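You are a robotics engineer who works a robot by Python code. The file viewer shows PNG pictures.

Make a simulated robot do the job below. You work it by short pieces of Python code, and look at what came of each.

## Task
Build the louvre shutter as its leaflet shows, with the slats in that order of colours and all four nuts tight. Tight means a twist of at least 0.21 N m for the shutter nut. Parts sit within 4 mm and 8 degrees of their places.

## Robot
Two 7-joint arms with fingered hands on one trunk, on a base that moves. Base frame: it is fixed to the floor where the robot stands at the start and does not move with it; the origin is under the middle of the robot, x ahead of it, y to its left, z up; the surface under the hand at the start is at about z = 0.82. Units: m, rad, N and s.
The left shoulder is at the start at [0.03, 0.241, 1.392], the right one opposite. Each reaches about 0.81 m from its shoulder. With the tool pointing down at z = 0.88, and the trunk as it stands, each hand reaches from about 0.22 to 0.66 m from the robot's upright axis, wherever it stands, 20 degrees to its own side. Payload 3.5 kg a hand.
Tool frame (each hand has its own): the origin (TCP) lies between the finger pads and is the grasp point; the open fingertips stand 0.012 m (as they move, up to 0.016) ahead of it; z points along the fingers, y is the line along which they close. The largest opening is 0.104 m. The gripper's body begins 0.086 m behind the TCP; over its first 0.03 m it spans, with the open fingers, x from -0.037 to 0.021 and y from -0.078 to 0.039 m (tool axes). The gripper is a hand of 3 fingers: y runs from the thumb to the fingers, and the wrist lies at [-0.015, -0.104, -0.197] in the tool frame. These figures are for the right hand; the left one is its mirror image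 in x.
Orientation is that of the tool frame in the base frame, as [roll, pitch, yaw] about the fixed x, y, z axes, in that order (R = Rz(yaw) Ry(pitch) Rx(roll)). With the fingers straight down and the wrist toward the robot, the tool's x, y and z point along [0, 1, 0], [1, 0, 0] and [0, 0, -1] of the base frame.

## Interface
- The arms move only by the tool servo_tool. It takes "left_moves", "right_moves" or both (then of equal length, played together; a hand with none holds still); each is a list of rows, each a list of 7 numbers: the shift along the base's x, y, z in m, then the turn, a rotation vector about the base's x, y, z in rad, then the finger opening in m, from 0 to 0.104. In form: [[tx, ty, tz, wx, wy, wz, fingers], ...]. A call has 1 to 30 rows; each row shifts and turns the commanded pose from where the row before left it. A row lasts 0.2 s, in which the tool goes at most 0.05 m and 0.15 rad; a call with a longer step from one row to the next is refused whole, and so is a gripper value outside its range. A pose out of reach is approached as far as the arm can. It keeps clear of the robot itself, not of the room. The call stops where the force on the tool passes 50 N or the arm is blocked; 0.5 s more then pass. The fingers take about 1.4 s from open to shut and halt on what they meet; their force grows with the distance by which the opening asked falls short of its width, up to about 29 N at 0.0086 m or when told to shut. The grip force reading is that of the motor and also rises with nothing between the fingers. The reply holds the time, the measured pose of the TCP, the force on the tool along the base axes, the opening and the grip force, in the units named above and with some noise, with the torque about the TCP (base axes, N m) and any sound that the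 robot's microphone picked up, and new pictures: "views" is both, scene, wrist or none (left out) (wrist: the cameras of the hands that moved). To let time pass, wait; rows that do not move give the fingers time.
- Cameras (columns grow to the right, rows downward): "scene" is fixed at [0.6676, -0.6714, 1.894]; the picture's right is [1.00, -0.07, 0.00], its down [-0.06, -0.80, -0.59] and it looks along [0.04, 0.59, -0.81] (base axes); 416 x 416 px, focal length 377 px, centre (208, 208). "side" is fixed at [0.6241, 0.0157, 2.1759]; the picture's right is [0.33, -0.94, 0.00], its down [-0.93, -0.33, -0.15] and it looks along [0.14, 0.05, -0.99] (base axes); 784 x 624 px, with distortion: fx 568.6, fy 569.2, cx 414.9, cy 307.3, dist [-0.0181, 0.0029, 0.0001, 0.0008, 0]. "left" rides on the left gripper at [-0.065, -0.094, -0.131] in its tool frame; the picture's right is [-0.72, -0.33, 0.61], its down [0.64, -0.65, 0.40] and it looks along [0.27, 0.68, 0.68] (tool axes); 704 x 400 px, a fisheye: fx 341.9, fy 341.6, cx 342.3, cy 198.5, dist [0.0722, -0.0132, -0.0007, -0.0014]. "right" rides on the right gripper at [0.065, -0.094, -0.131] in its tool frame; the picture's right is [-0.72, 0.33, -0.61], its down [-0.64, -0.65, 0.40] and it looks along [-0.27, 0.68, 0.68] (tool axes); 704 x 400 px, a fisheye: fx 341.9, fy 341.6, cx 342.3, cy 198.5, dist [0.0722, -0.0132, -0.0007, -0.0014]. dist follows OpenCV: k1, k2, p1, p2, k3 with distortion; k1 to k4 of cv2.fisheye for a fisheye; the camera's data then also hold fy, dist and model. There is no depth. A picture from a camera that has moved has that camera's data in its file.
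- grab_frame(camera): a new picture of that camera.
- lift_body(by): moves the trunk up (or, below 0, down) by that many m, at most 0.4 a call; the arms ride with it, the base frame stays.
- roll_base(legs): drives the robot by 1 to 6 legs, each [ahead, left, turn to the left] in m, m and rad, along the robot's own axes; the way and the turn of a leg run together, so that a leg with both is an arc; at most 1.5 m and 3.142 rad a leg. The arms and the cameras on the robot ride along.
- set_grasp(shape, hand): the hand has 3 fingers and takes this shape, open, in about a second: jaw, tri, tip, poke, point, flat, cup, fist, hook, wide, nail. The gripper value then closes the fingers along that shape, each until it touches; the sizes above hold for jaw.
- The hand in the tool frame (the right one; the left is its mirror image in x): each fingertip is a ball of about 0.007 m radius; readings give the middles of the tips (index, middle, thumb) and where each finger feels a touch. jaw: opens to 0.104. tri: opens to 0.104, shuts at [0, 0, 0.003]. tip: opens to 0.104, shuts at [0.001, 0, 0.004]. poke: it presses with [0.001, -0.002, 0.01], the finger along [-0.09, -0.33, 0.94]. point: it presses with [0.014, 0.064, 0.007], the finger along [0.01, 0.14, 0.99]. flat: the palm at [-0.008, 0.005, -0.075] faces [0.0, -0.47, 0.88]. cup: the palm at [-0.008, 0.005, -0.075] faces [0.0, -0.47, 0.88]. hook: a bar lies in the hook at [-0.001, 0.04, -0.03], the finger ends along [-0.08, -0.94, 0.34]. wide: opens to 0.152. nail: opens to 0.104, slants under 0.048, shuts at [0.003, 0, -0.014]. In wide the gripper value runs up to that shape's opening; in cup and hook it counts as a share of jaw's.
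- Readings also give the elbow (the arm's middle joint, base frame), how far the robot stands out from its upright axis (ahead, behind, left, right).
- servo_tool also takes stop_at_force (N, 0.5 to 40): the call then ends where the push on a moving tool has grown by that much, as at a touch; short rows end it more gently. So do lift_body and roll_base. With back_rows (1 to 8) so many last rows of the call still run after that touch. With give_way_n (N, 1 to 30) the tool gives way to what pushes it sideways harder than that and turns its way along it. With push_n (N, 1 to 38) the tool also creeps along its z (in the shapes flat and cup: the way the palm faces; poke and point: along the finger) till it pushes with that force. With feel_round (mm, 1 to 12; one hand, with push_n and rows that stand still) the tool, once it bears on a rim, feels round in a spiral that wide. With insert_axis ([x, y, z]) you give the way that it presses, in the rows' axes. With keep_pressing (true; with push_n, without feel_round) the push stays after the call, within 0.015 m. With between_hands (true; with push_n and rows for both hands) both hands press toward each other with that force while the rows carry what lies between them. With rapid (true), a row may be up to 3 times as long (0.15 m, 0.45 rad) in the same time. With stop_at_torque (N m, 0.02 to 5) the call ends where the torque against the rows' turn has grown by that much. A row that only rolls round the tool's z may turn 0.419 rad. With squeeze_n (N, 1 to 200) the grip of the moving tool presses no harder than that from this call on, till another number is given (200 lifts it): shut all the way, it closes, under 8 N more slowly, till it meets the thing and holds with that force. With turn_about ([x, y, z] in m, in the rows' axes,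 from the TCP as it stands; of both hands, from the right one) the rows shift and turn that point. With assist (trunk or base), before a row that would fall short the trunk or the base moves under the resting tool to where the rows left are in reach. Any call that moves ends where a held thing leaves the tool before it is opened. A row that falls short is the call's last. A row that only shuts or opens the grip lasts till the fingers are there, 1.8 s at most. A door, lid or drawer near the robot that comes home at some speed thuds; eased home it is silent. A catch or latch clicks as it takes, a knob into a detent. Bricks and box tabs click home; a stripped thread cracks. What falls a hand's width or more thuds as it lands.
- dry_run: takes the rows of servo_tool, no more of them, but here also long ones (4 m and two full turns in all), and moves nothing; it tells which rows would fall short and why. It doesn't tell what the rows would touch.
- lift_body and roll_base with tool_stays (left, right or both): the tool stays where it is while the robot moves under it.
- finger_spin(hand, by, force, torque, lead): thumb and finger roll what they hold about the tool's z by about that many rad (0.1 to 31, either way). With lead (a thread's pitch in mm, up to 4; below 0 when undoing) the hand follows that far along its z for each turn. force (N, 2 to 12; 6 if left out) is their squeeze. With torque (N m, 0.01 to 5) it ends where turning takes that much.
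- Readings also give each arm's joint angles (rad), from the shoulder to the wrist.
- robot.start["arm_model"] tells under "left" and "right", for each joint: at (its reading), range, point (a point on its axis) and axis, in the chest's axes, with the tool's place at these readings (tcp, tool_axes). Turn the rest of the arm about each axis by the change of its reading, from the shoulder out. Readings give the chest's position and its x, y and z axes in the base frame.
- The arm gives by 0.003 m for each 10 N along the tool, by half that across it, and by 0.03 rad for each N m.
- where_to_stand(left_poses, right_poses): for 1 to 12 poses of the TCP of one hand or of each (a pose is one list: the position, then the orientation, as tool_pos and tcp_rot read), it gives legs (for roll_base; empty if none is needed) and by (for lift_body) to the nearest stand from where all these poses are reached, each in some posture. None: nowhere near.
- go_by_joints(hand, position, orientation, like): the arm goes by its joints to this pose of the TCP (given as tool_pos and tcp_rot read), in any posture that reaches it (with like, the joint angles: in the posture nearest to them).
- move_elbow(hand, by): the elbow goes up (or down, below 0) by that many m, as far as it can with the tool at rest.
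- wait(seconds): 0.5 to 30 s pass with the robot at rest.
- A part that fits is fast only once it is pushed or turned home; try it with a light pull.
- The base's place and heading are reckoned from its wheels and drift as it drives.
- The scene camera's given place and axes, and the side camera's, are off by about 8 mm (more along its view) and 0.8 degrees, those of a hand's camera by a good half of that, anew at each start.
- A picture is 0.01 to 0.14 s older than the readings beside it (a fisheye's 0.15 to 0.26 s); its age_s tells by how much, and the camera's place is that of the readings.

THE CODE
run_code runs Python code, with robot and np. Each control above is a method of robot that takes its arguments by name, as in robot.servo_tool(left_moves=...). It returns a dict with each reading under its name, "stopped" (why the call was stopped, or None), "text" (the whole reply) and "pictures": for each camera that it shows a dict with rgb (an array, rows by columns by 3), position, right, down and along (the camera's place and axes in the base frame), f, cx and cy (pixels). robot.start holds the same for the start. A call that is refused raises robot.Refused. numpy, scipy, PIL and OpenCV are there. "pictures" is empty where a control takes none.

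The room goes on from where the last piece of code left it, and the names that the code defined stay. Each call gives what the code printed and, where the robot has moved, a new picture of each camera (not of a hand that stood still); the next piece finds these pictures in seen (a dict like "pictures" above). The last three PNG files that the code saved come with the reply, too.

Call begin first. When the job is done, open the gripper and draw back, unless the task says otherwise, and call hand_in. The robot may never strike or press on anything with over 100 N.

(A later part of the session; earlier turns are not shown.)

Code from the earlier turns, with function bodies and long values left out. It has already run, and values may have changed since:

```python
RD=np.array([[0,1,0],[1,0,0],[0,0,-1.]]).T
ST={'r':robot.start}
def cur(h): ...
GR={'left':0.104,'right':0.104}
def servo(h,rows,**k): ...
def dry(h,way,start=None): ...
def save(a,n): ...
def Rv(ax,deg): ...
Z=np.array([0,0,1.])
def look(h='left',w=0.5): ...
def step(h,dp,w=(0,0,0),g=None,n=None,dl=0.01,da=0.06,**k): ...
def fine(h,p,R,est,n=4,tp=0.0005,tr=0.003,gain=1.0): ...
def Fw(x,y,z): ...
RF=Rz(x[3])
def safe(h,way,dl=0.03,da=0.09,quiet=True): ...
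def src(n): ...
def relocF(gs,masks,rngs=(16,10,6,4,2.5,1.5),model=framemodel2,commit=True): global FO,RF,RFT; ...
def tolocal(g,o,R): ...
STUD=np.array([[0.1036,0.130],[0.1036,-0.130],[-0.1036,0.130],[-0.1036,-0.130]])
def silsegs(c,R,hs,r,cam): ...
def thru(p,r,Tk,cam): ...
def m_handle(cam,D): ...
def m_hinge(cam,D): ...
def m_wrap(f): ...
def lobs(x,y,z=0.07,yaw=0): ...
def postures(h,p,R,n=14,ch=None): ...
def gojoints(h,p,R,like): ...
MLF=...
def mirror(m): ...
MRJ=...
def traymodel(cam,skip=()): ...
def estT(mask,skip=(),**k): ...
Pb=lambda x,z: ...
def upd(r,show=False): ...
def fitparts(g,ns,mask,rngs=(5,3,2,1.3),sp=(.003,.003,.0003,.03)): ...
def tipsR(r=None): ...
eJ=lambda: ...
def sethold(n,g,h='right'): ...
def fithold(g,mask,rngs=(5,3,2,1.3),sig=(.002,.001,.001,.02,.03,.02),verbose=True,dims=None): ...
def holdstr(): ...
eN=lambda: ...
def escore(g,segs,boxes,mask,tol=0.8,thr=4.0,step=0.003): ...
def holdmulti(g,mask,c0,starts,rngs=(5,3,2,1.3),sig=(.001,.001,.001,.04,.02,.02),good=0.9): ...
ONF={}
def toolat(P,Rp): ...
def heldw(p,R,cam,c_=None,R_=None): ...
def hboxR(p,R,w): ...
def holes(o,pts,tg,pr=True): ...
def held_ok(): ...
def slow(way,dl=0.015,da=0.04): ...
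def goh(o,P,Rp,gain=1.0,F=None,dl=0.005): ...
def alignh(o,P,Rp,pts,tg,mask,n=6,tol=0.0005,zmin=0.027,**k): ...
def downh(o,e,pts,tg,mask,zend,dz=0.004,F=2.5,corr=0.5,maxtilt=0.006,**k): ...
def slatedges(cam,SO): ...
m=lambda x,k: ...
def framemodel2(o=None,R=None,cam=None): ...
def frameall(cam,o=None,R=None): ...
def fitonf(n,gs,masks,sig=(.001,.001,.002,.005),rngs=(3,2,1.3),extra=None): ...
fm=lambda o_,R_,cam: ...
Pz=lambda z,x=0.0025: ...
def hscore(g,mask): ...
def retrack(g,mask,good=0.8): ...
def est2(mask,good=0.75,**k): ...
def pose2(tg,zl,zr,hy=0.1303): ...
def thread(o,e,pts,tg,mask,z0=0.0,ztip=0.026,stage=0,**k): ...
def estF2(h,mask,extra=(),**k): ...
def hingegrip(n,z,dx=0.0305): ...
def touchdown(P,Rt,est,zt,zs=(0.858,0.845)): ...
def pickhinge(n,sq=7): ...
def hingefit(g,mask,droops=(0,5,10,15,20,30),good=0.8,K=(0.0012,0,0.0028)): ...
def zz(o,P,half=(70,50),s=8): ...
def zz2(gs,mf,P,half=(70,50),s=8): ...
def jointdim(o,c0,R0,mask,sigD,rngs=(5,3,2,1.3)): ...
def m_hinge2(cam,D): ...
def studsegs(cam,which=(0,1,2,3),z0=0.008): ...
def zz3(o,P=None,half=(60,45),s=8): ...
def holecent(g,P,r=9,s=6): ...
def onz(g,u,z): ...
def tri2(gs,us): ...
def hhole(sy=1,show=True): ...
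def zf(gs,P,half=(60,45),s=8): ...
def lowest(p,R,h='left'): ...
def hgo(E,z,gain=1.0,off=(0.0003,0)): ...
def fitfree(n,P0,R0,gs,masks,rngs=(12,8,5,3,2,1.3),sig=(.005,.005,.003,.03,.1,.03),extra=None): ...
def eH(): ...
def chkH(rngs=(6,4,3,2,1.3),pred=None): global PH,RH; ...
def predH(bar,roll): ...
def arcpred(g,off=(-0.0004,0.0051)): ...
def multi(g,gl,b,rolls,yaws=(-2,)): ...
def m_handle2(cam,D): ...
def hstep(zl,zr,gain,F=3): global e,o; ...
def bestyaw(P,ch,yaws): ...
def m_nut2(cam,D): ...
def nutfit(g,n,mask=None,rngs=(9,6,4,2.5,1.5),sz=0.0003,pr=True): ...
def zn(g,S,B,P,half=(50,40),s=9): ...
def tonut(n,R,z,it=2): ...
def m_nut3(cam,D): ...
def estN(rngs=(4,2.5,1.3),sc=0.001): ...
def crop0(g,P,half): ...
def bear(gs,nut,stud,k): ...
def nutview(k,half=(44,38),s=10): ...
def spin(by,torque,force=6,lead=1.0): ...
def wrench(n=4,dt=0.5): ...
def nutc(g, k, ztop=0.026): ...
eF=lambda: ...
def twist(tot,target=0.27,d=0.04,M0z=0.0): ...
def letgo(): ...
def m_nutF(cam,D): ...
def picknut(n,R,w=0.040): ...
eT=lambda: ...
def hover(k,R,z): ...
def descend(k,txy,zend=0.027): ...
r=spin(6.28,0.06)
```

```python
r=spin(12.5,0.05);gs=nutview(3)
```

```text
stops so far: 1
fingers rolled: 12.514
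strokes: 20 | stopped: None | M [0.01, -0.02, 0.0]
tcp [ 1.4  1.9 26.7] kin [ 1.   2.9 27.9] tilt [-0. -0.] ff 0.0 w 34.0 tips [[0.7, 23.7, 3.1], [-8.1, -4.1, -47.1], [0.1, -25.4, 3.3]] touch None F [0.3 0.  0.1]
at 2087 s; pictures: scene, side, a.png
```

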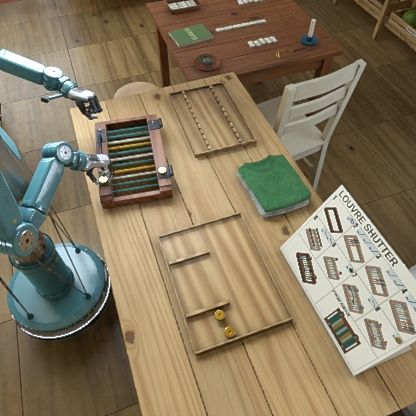

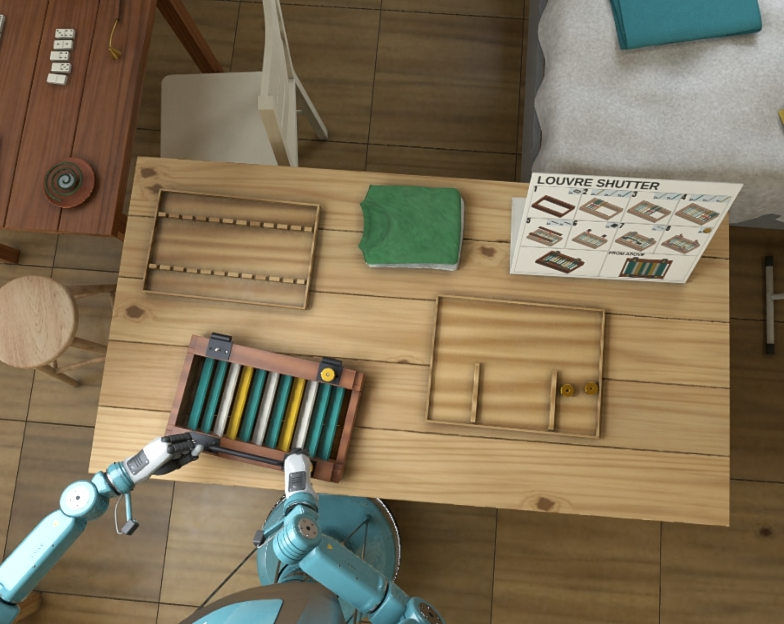

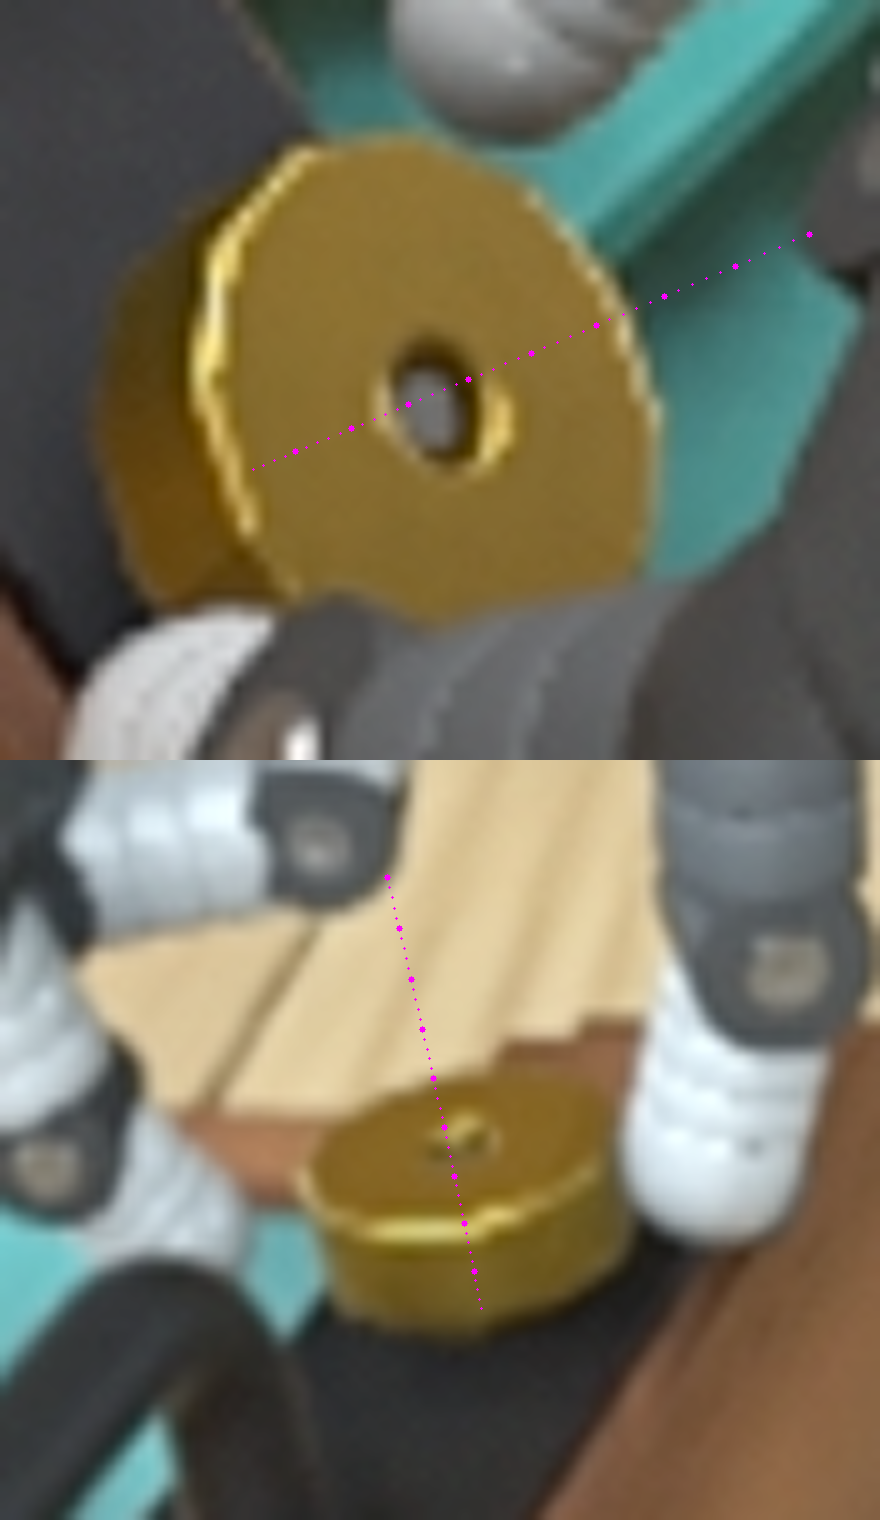

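```python
r=spin(5.0,0.04);gs=nutview(3)
```

```text
STOPPED: the twist at the wrist rose to the torque asked for
stops so far: 1
fingers rolled: 3.613
strokes: 5
stopped: the twist at the wrist rose to the torque asked for | stopped: the twist at the wrist rose to the torque asked for | M [0.03, 0.02, -0.05]
tcp [ 1.4  1.9 26. ] kin [ 1.5  3.  28.2] tilt [ 0.5 -0.1] ff 0.1 w 35.8 tips [[-0.2, 23.7, 3.6], [-9.3, -4.4, -47.1], [0.5, -25.1, 2.8]] touch None F [-0.1  0.2 -0.1]
at 2101 s; pictures: scene, side, a.png
```

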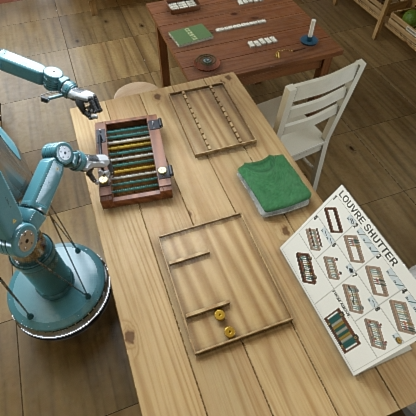

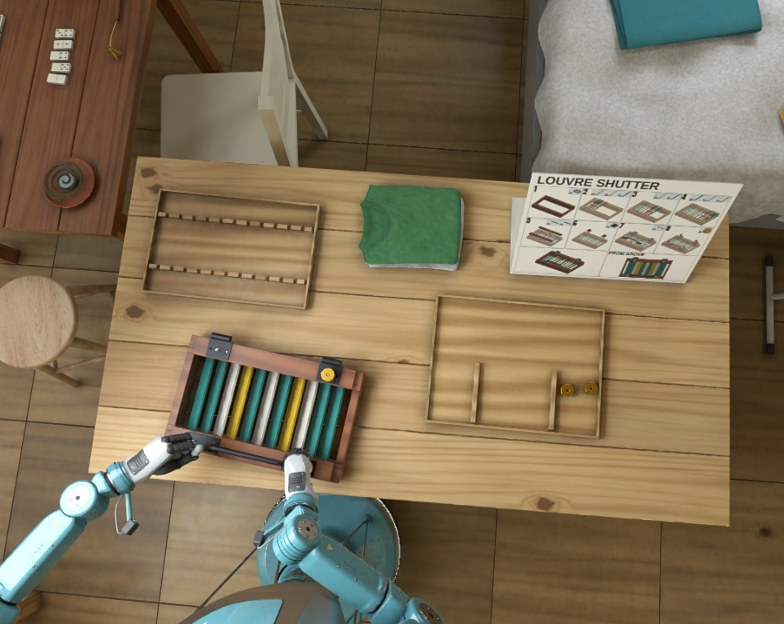

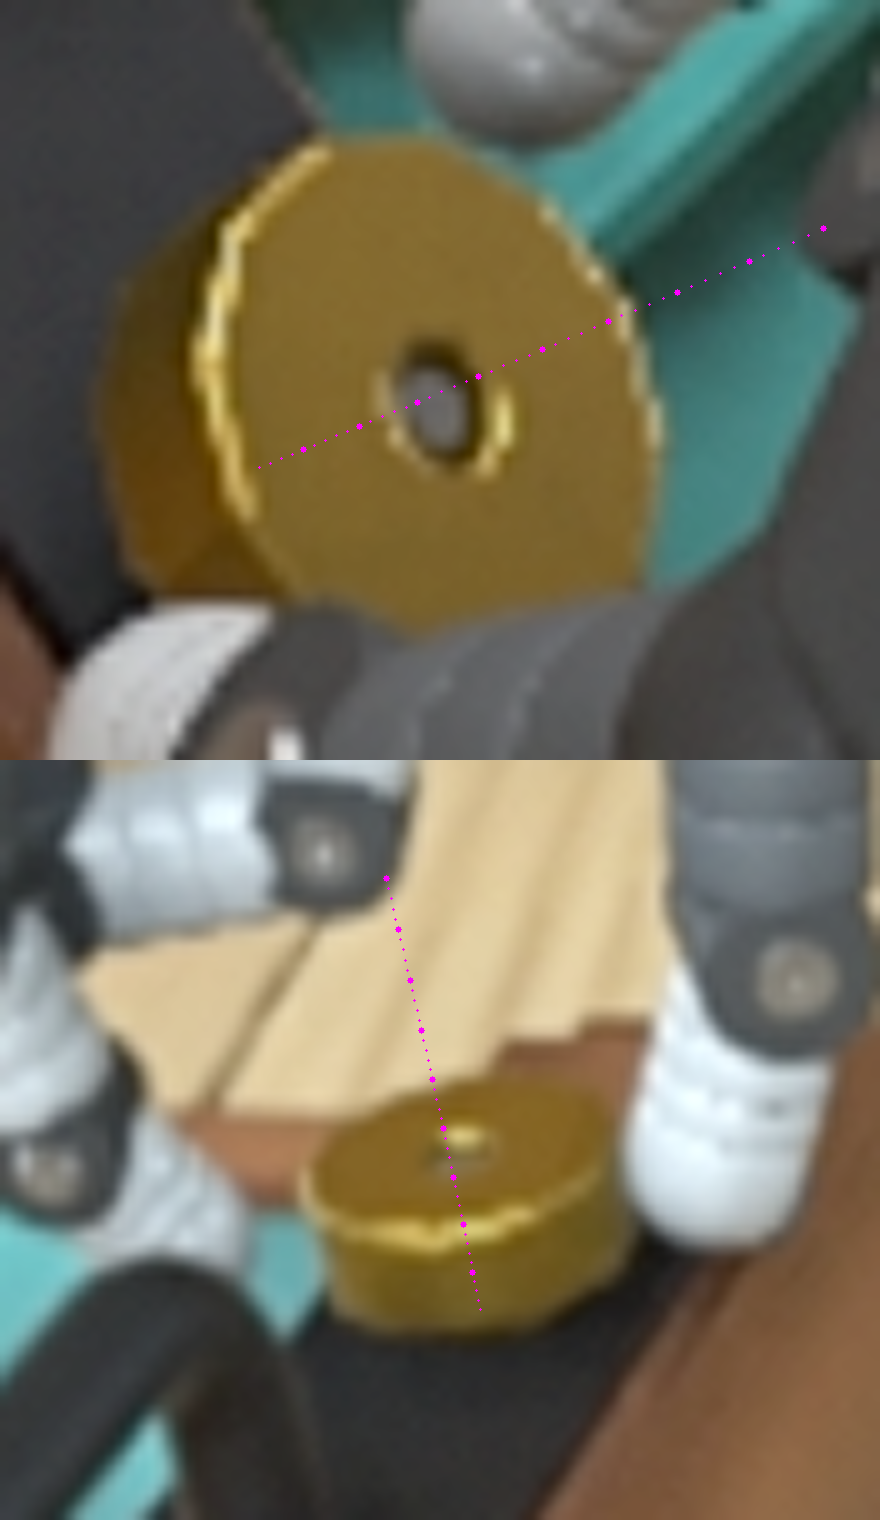

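```python
r=spin(2.0,0.05);gs=nutview(3)
```

```text
STOPPED: the twist at the wrist rose to the torque asked for
stops so far: 1
fingers rolled: 0.576
strokes: 1
stopped: the twist at the wrist rose to the torque asked for | stopped: the twist at the wrist rose to the torque asked for | M [0.0, -0.02, 0.02]
tcp [ 1.4  1.9 26. ] kin [ 1.8  2.9 27.9] tilt [ 0.4 -0.1] ff 0.2 w 35.2 tips [[-0.2, 24.1, 3.6], [-8.4, -4.3, -47.1], [0.2, -25.6, 3.0]] touch None F [-0.2 -0.2 -0. ]
at 2107 s; pictures: scene, side, a.png
```

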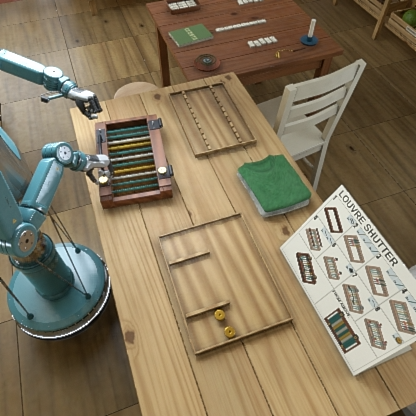

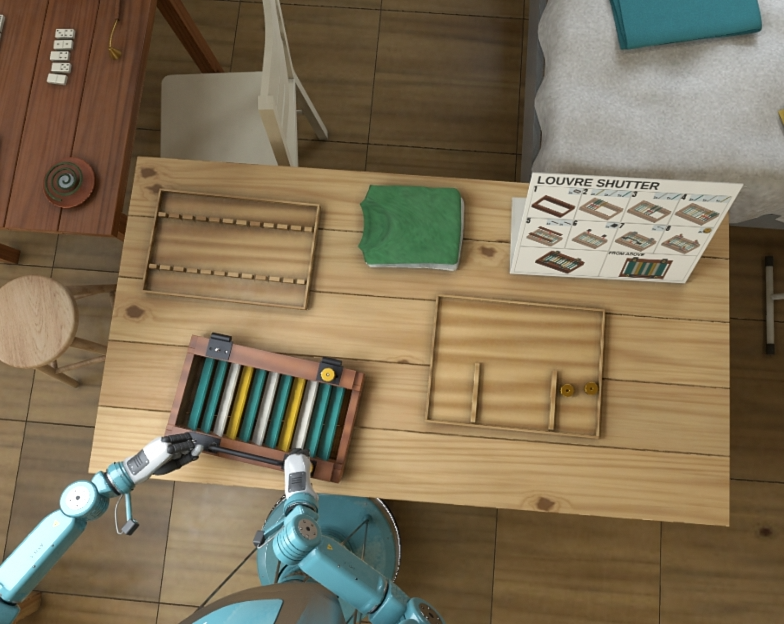

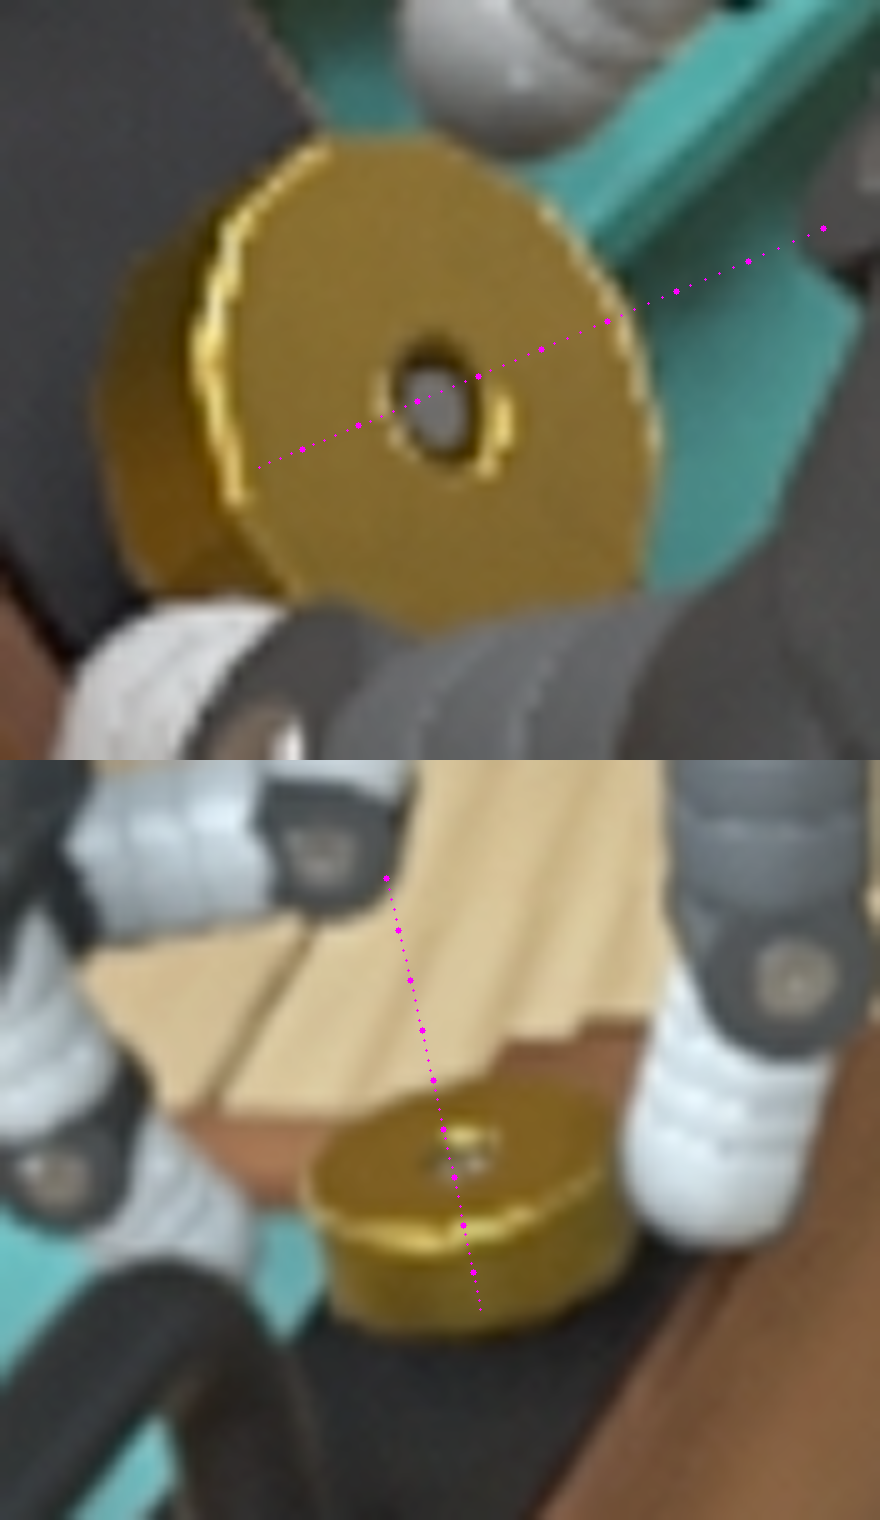

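```python
p,R=cur('right')
for a in (-45,-30,20): print(a,dry('right',[(p,Rv(Z,a)@R)])[:200])
servo('right',[[0,0,0,0,0,0,0.038]]*2)
step('right',[0,0,-0.0008],dl=0.001)
F0,M0=wrench(6);print('open',F0.round(2),M0.round(3))
servo('right',[[0,0,0,0,0,0,0.033],[0,0,0,0,0,0,0.0],[0,0,0,0,0,0,0.0]],squeeze_n=6);print(wrench(3),tipsR())
gs=nutview(3)
```

```text
-45 every row is in reach
right fingertips at the last pose, as now bent (base frame): [[0.41, 0.19, 0.889], [0.38, 0.191, 0.94], [0.363, 0.205, 0.89]]
-30 every row is in reach
right fingertips at the last pose, as now bent (base frame): [[0.411, 0.196, 0.889], [0.382, 0.189, 0.94], [0.362, 0.199, 0.89]]
20 every row is in reach
right fingertips at the last pose, as now bent (base frame): [[0.403, 0.215, 0.889], [0.391, 0.188, 0.94], [0.37, 0.179, 0.89]]
open [ 0.03 -0.17 -0.01] [ 0.018 -0.    -0.005]
(array([-2.4644, -0.7146, -0.1067]), array([-0.0258,  0.0096,  0.0033])) ff 6.0 w 28.6 tips [[0.4, 18.3, 3.7], [-7.9, -3.5, -59.0], [0.0, -22.5, 2.7]] touch [[-0.2, 13.3, 3.0], None, [-1.2, -17.0, 3.4]] F [-2.3 -0.6  0.4]
tcp [ 0.6  1.6 25.7] kin [ 0.4  2.  26.6] tilt [ 0.4 -0.1] ff 5.8 w 28.6 tips [[0.4, 18.3, 3.7], [-7.9, -3.5, -59.0], [0.0, -22.5, 2.7]] touch [[-1.6, 13.6, 3.1], None, [-1.6, -17.3, 3.2]] F [-2.8  0.1  0.1]
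at 2115 s; pictures: scene, right, side, a.png
```

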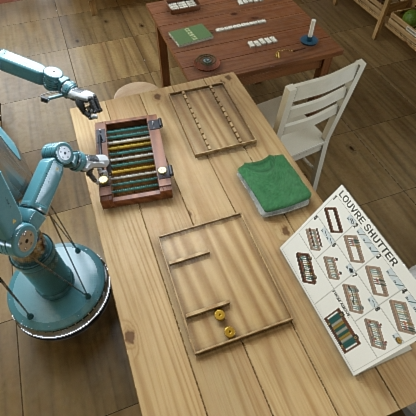

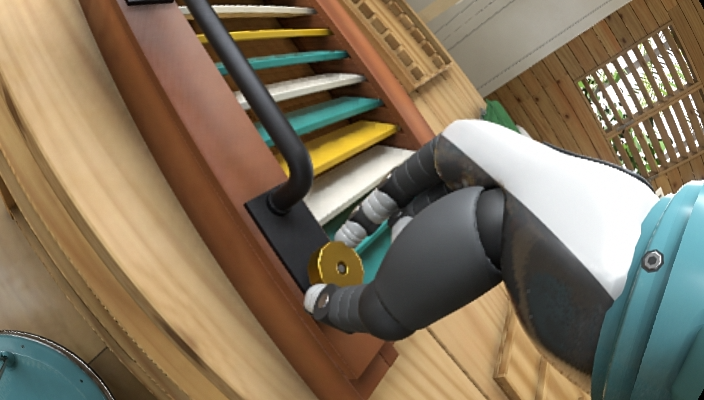

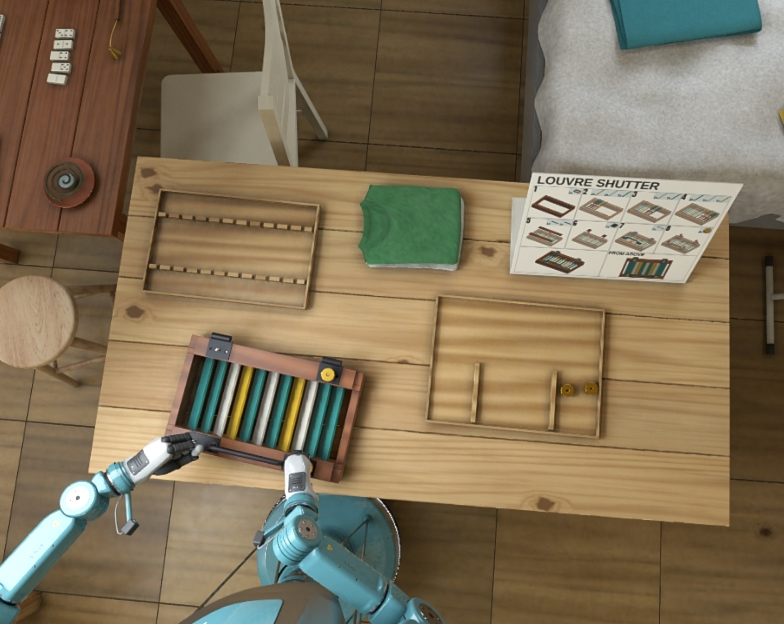

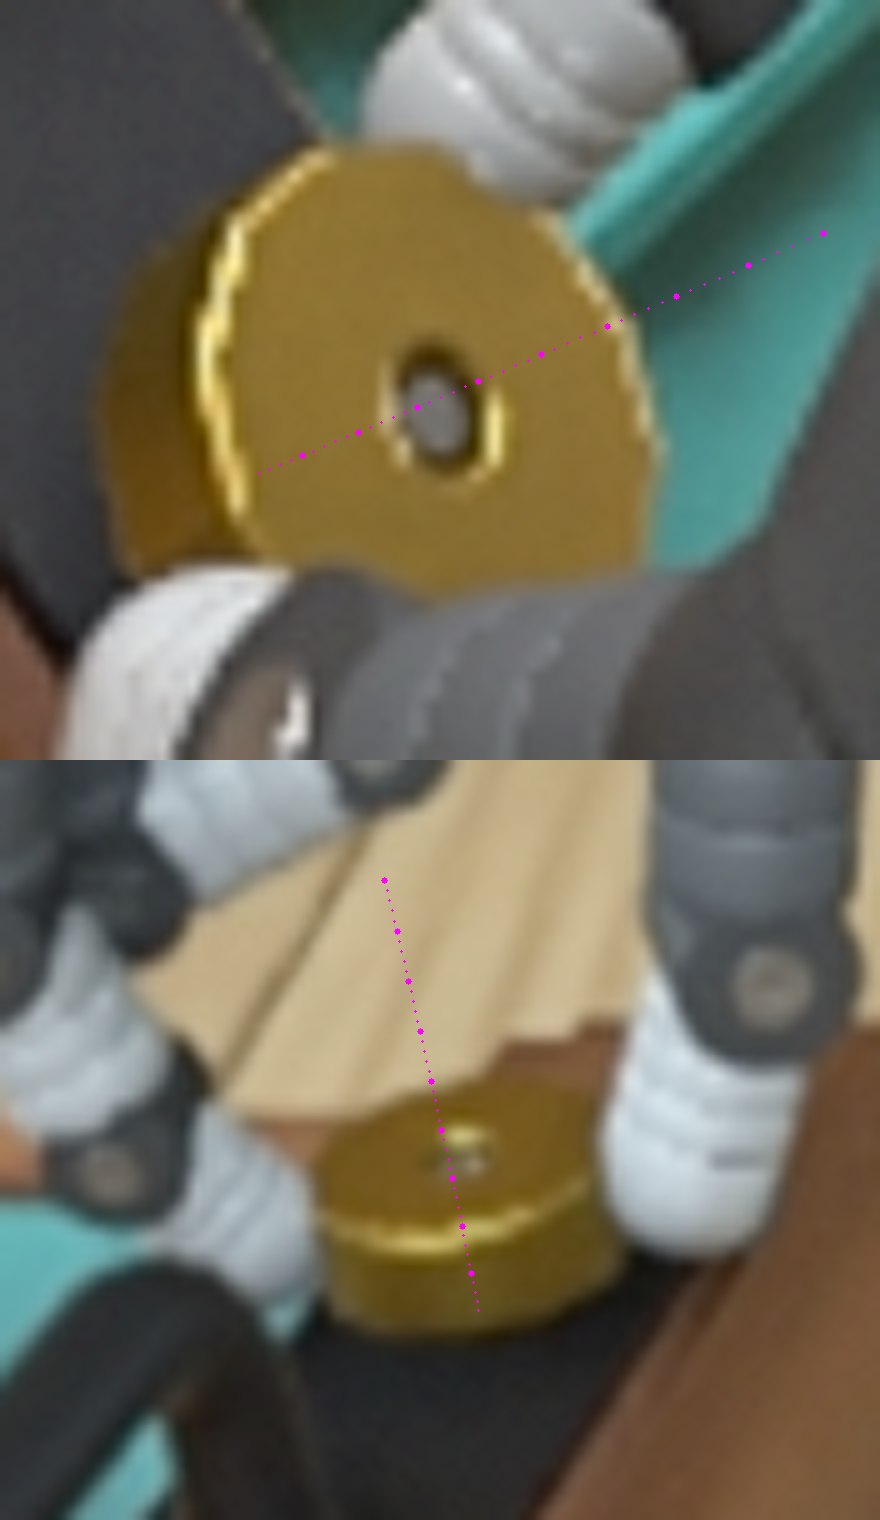

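```python
def relax(F0,tol=0.9,n=4,gain=0.0004):
    for i in range(n):
        F,M=wrench(2);F=F-F0;print('   relax F',F.round(1))
        if np.linalg.norm(F[:2])<tol and abs(F[2])<2.5: break
        d=np.clip(F*gain,-0.0012,0.0012);d[2]*=0.6
        servo('right',[list(RF@d)+[0,0,0,0.0]])
def twist2(tot,F0,M0z,target=0.27,d=0.06):
    a=0;out=[];F=np.zeros(3)
    while a<tot-1e-6:
        c=RF@np.r_[np.clip(F[:2]*0.00025,-0.0008,0.0008),np.clip(F[2]*0.0001,-0.0003,0.0003)]
        r=servo('right',[list(c/2)+[0,0,-d/2,0.0]]*2,stop_at_torque=0.15);a+=d
        F,M=wrench(3);F=F-F0;tc=ST['r']['right_touch'];out.append(M[2]-M0z)
        print('  %.2f Mz %.3f F %s ff %.0f w %.1f'%(a,M[2]-M0z,F.round(1),ST['r']['right_finger_force'],ST['r']['right_gripper_width']*1000),None if not tc else [None if t is None else (np.array(t)*1000).round(1).tolist() for t in tc],r['stopped'] or '')
        if M[2]-M0z>=target or np.linalg.norm(F[:2])>5 or abs(F[2])>8 or not tc: break
    return out
relax(F0)
servo('right',[[0,0,0,0,0,0,0.0]]*2,squeeze_n=14);relax(F0,tol=1.2)
servo('right',[[0,0,0,0,0,0,0.0]]*2,squeeze_n=26);relax(F0,tol=1.5);print(tipsR())
out=twist2(0.72,F0,M0[2])
gs=nutview(3)
```

```text
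relax F [-2.6 -0.8 -0.1]
   relax F [ 0.1 -0.6 -0. ]
   relax F [-0.9  1.2  0.6]
   relax F [-0.7  1.   0.6]
   relax F [-1.1  1.1  0.5]
   relax F [-1.1 -0.2 -0.1]
   relax F [-2.3  1.6 -0.2]
   relax F [-2.1  4.4 -0. ]
   relax F [-1.   4.7 -0.5]
   relax F [-1.   5.1  0.1]
ff 26.3 w 20.2 tips [[-0.3, 14.9, 3.2], [-8.0, -1.8, -60.0], [3.2, -15.3, 2.7]] touch [[-1.1, 11.4, 3.0], None, [0.9, -11.0, 2.2]] F [-2.3  4.8 -1. ]
Traceback (most recent call last):
  File "code264", line 19, in <module>
    out=twist2(0.72,F0,M0[2])
  File "code264", line 12, in twist2
    F,M=wrench(3);F=F-F0;tc=ST['r']['right_touch'];out.append(M[2]-M0z)
                            ~~~~~~~^^^^^^^^^^^^^^^
KeyError: 'right_touch'
at 2133 s; pictures: scene, right, side
```

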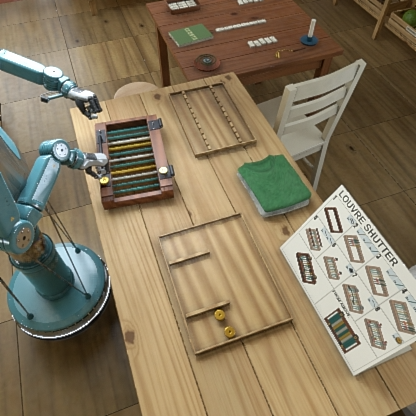

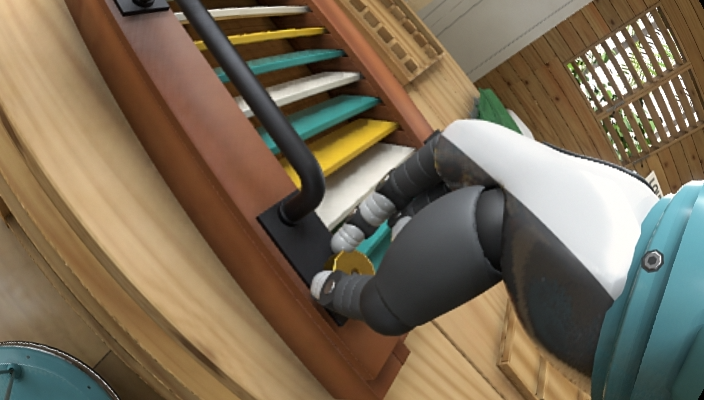

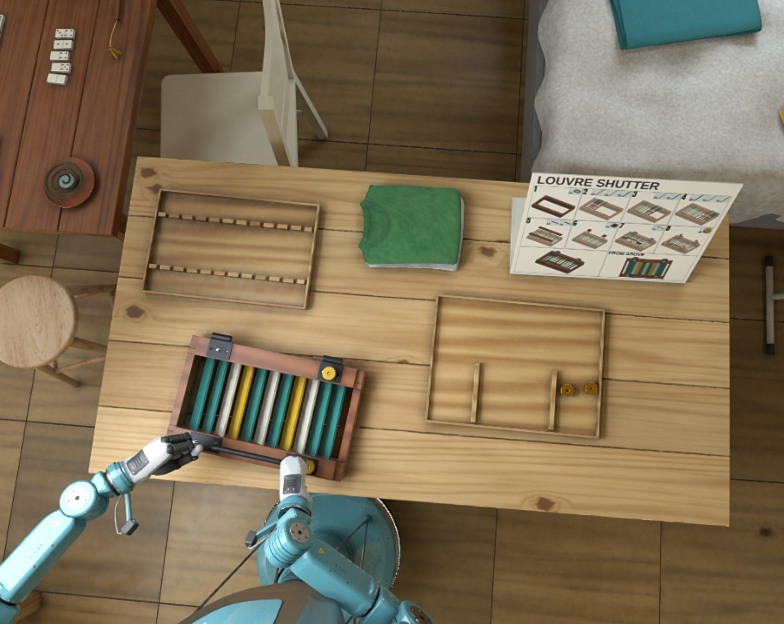

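```python
print(ST['r']['text'][-900:])
print(wrench(2))
step('right',[0,0,0.02],g=0.012,dl=0.004,stop_at_force=3)
servo('right',[[0,0,0,0,0,0,0.040]]*3);GR['right']=0.040;print(tipsR())
g=look('right');gl=look('left')
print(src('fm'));print(ONF.keys())
ims=relocF([g,gl],[MRJ,MLF],model=fm,rngs=(8,6,4,3,2,1.5),commit=False)
save(np.vstack(ims),'a.png')
```

```text
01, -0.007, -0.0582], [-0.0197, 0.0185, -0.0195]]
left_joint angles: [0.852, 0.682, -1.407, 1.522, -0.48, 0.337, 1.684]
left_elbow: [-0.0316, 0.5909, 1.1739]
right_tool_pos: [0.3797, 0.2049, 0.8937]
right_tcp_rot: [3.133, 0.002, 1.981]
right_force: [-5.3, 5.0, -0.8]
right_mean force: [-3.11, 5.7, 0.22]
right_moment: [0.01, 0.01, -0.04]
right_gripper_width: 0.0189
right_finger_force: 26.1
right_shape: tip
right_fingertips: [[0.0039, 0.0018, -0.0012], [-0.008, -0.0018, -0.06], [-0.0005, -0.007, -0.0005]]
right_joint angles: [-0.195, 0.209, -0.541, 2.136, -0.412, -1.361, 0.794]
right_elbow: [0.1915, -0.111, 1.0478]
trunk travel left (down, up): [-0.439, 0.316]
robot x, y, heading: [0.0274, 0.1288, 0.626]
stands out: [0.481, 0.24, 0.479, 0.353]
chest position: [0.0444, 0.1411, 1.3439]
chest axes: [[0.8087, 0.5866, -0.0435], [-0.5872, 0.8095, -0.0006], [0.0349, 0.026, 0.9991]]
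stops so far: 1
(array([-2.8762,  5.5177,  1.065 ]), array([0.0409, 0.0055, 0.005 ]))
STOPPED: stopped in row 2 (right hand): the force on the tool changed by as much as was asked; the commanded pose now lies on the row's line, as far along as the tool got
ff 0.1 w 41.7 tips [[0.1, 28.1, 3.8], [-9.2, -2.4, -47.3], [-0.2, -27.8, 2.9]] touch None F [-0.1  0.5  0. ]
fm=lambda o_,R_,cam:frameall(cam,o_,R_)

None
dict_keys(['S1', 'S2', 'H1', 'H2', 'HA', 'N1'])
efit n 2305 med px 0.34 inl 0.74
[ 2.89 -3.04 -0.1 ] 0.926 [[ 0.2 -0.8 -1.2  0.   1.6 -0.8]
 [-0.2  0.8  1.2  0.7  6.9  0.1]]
at 2137 s; pictures: scene, right, side, a.png
```

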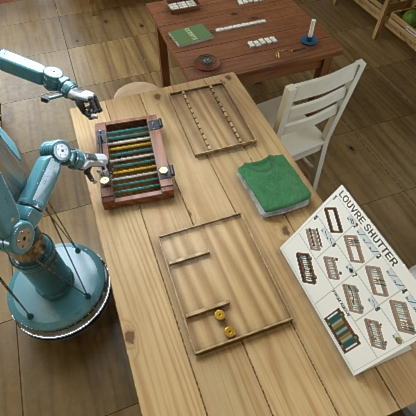

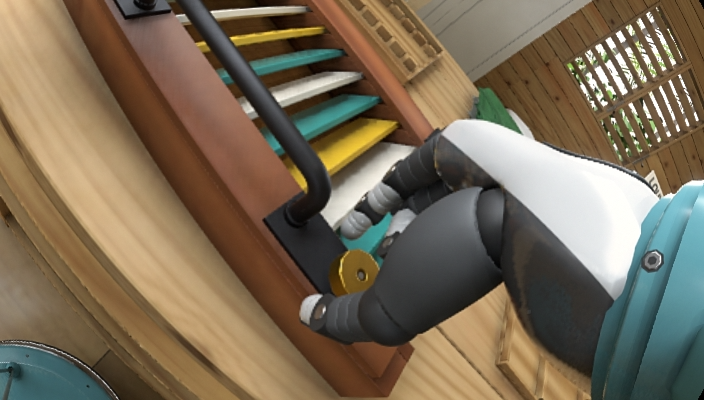

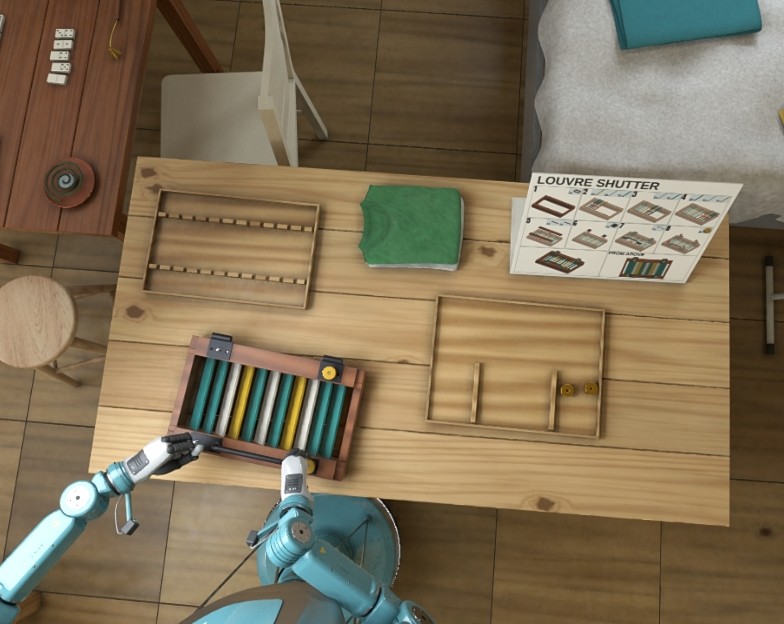

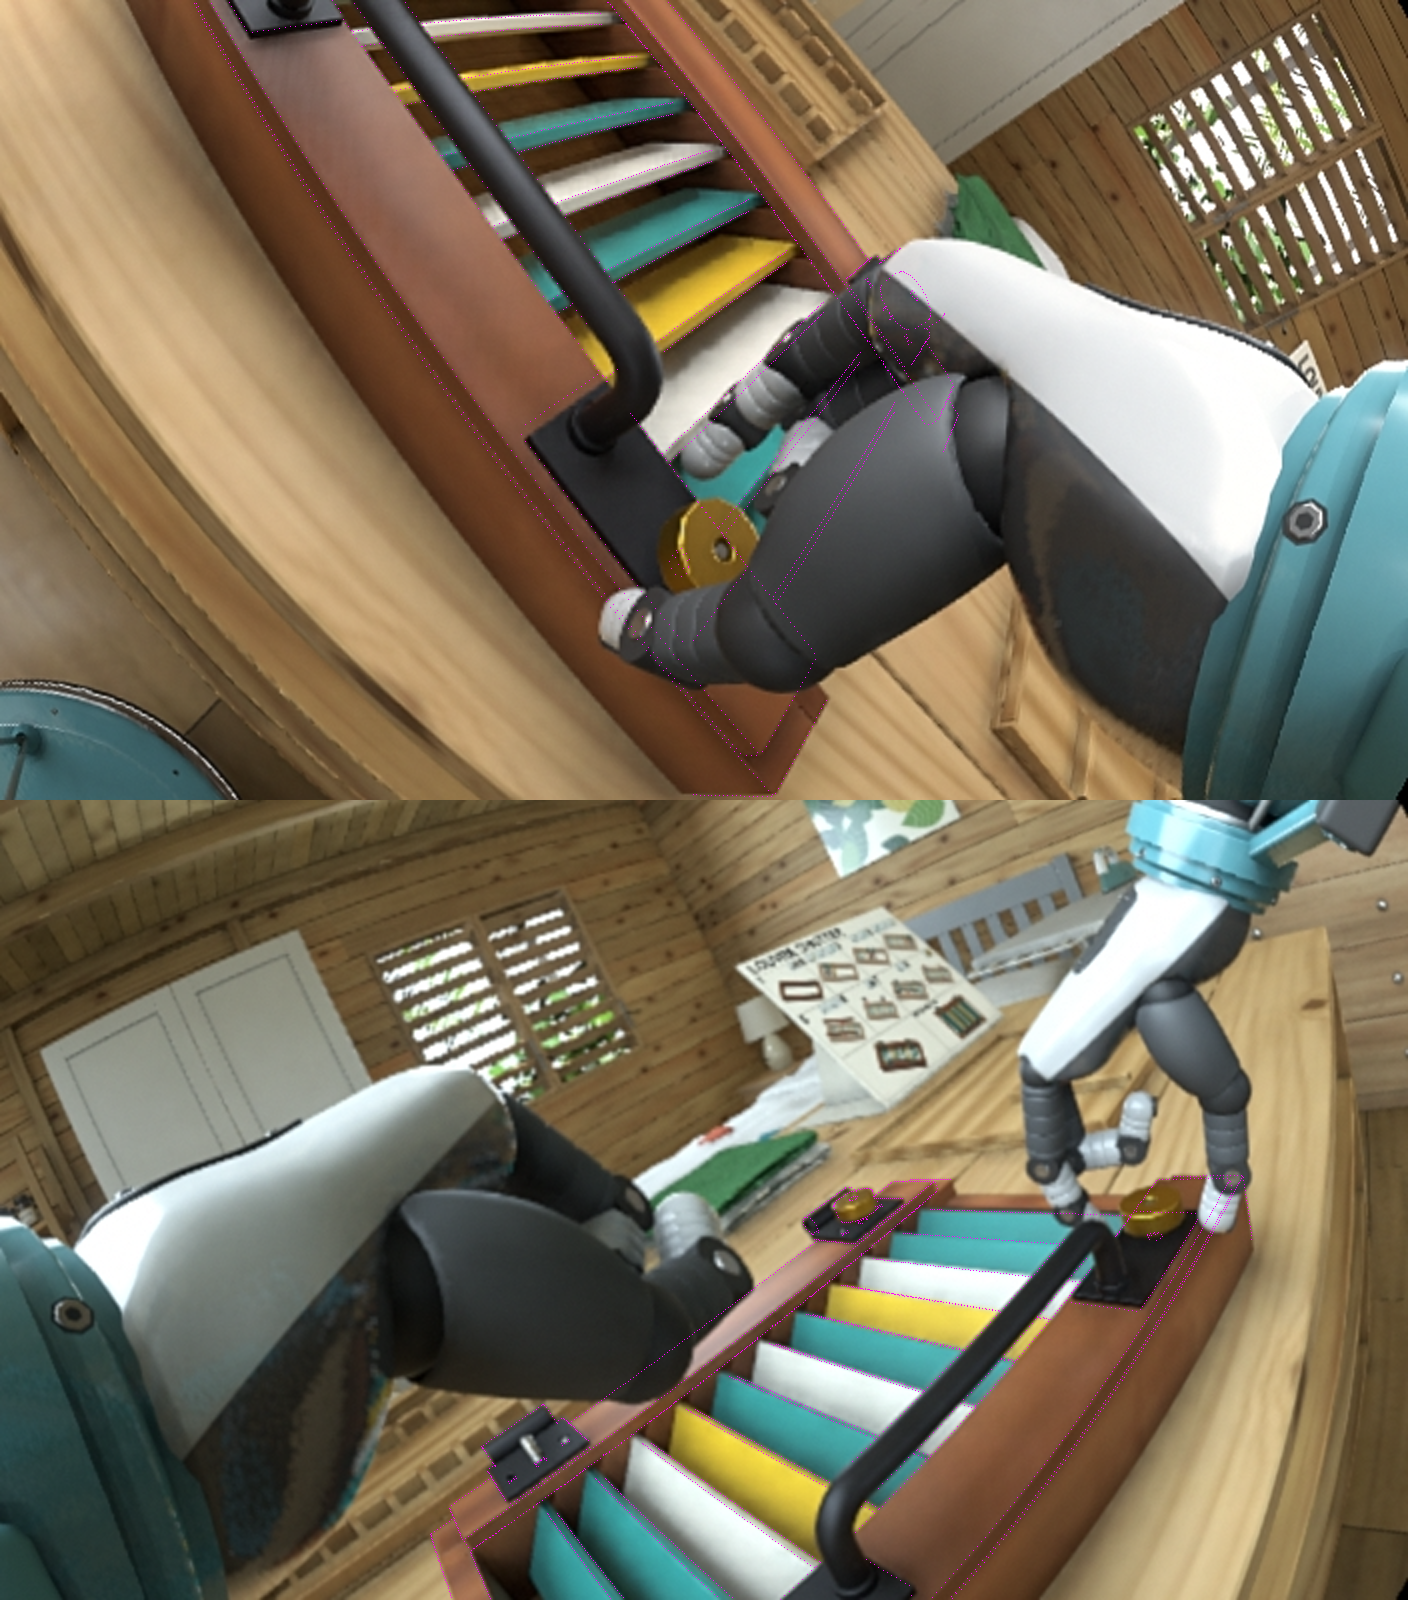

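```python
ims=relocF([g,gl],[MRJ,MLF],model=fm,rngs=(8,6,4,3,2,1.5),commit=True)
step('right',[0,0,0.045],dl=0.006,stop_at_force=3)
for sh in ('tri','jaw'):
    upd(robot.set_grasp(shape=sh,hand='right'))
    for w in (0.040,0.026):
        servo('right',[[0,0,0,0,0,0,w]]*2);r=upd(robot.wait(seconds=0.5));print(sh,w,tipsR())
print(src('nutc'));print(ONF['N1']);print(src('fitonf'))
```

```text
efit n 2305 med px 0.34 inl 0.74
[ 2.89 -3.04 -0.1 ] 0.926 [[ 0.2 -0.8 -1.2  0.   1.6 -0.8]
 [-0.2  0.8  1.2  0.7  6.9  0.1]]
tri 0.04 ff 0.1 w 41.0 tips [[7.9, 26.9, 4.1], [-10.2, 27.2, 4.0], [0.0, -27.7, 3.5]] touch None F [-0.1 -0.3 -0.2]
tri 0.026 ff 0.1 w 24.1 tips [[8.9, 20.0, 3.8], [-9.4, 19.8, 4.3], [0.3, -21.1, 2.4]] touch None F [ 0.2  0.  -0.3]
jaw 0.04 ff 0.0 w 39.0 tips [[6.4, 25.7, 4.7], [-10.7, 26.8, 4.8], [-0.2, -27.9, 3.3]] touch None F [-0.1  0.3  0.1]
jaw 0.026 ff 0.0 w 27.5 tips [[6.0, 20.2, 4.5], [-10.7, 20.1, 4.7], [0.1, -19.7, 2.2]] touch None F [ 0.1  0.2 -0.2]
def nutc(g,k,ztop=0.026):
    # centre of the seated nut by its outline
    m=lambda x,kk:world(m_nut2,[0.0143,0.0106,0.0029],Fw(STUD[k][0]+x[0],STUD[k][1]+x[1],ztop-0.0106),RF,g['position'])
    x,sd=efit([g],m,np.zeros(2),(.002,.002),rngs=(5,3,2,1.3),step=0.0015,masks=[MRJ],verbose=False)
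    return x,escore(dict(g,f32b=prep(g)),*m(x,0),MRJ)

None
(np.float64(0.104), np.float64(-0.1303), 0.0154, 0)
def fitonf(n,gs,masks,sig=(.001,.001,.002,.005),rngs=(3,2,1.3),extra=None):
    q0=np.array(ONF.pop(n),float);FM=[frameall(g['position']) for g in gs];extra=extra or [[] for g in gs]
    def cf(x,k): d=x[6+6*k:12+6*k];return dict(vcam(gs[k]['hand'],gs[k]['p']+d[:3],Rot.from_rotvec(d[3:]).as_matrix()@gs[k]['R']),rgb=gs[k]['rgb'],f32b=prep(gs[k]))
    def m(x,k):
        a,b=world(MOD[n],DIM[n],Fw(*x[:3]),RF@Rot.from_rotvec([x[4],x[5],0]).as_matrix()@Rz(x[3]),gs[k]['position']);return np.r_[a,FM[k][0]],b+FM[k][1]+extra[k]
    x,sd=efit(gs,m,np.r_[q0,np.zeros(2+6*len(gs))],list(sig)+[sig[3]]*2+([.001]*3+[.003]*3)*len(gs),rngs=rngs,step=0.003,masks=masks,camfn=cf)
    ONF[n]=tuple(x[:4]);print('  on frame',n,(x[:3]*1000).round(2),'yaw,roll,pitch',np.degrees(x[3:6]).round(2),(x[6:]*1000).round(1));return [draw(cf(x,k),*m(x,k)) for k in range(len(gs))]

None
at 2149 s; pictures: scene, right, side
```

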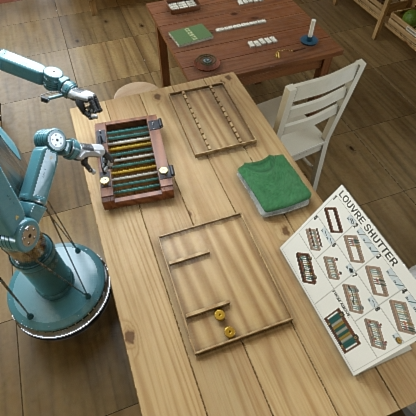

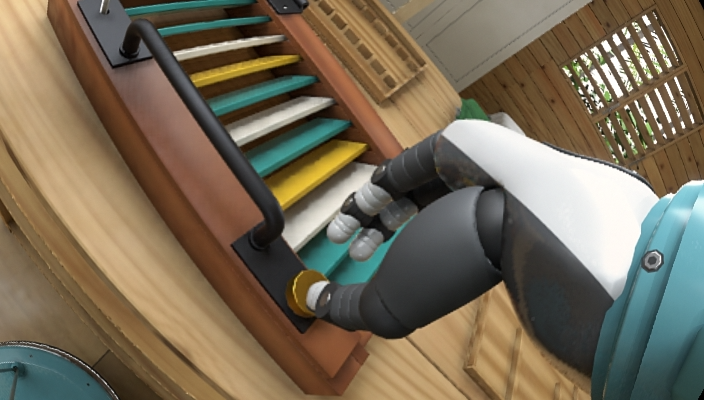

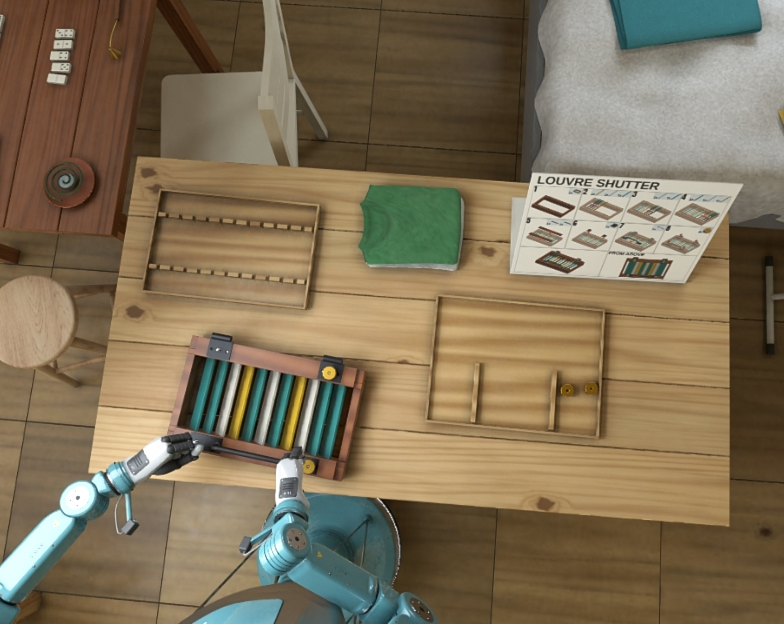

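```python
upd(robot.set_grasp(shape='tri',hand='right'));servo('right',[[0,0,0,0,0,0,0.042]]*3);GR['right']=0.042
R30=RF@Rv(Z,30)@RD
safe('right',[(Fw(*STUD[3],0.06),R30)],dl=0.01,da=0.05)
g=fine('right',Fw(*STUD[3],0.045),R30,eF,n=3,tp=0.0007,tr=0.006)
x,s=nutc(g,3,0.027);print(x*1000,s)
gs=nutview(3)
```

```text
fine 0 [  0.28  -3.81 -14.62] [11.1 -3.5 11.7] dx [ -1.1   2.5   0.4 -10.3   0.8  -8. ]
  fine 1 [-0.31  5.27  1.81] [-6.8  4.2 -6. ] dx [ 0.6 -1.  -1.6 -2.4  0.  -3.3]
  fine 2 [ 0.69 -0.26 -1.28] [ 0.9 -0.2  2. ] dx [ 0.4 -1.2 -1.6 -4.3  0.9 -3.4]
  fine 3 [ 0.4  -0.27  0.16] [0.7 1.3 2.1] dx [ 1.  -0.5 -1.9 -2.9  0.6 -3.1]
[-0.2665 -0.1319] 0.7531946908227162
tcp [-0.4  0.2 44.8] kin [-1.5 -0.2 46.6] tilt [ 0.1 -0. ] ff 0.1 w 41.5 tips [[8.2, 28.5, 4.6], [-8.9, 27.9, 3.3], [0.3, -28.1, 1.8]] touch None F [-0.   0.   0.3]
at 2158 s; pictures: scene, right, side, a.png
```

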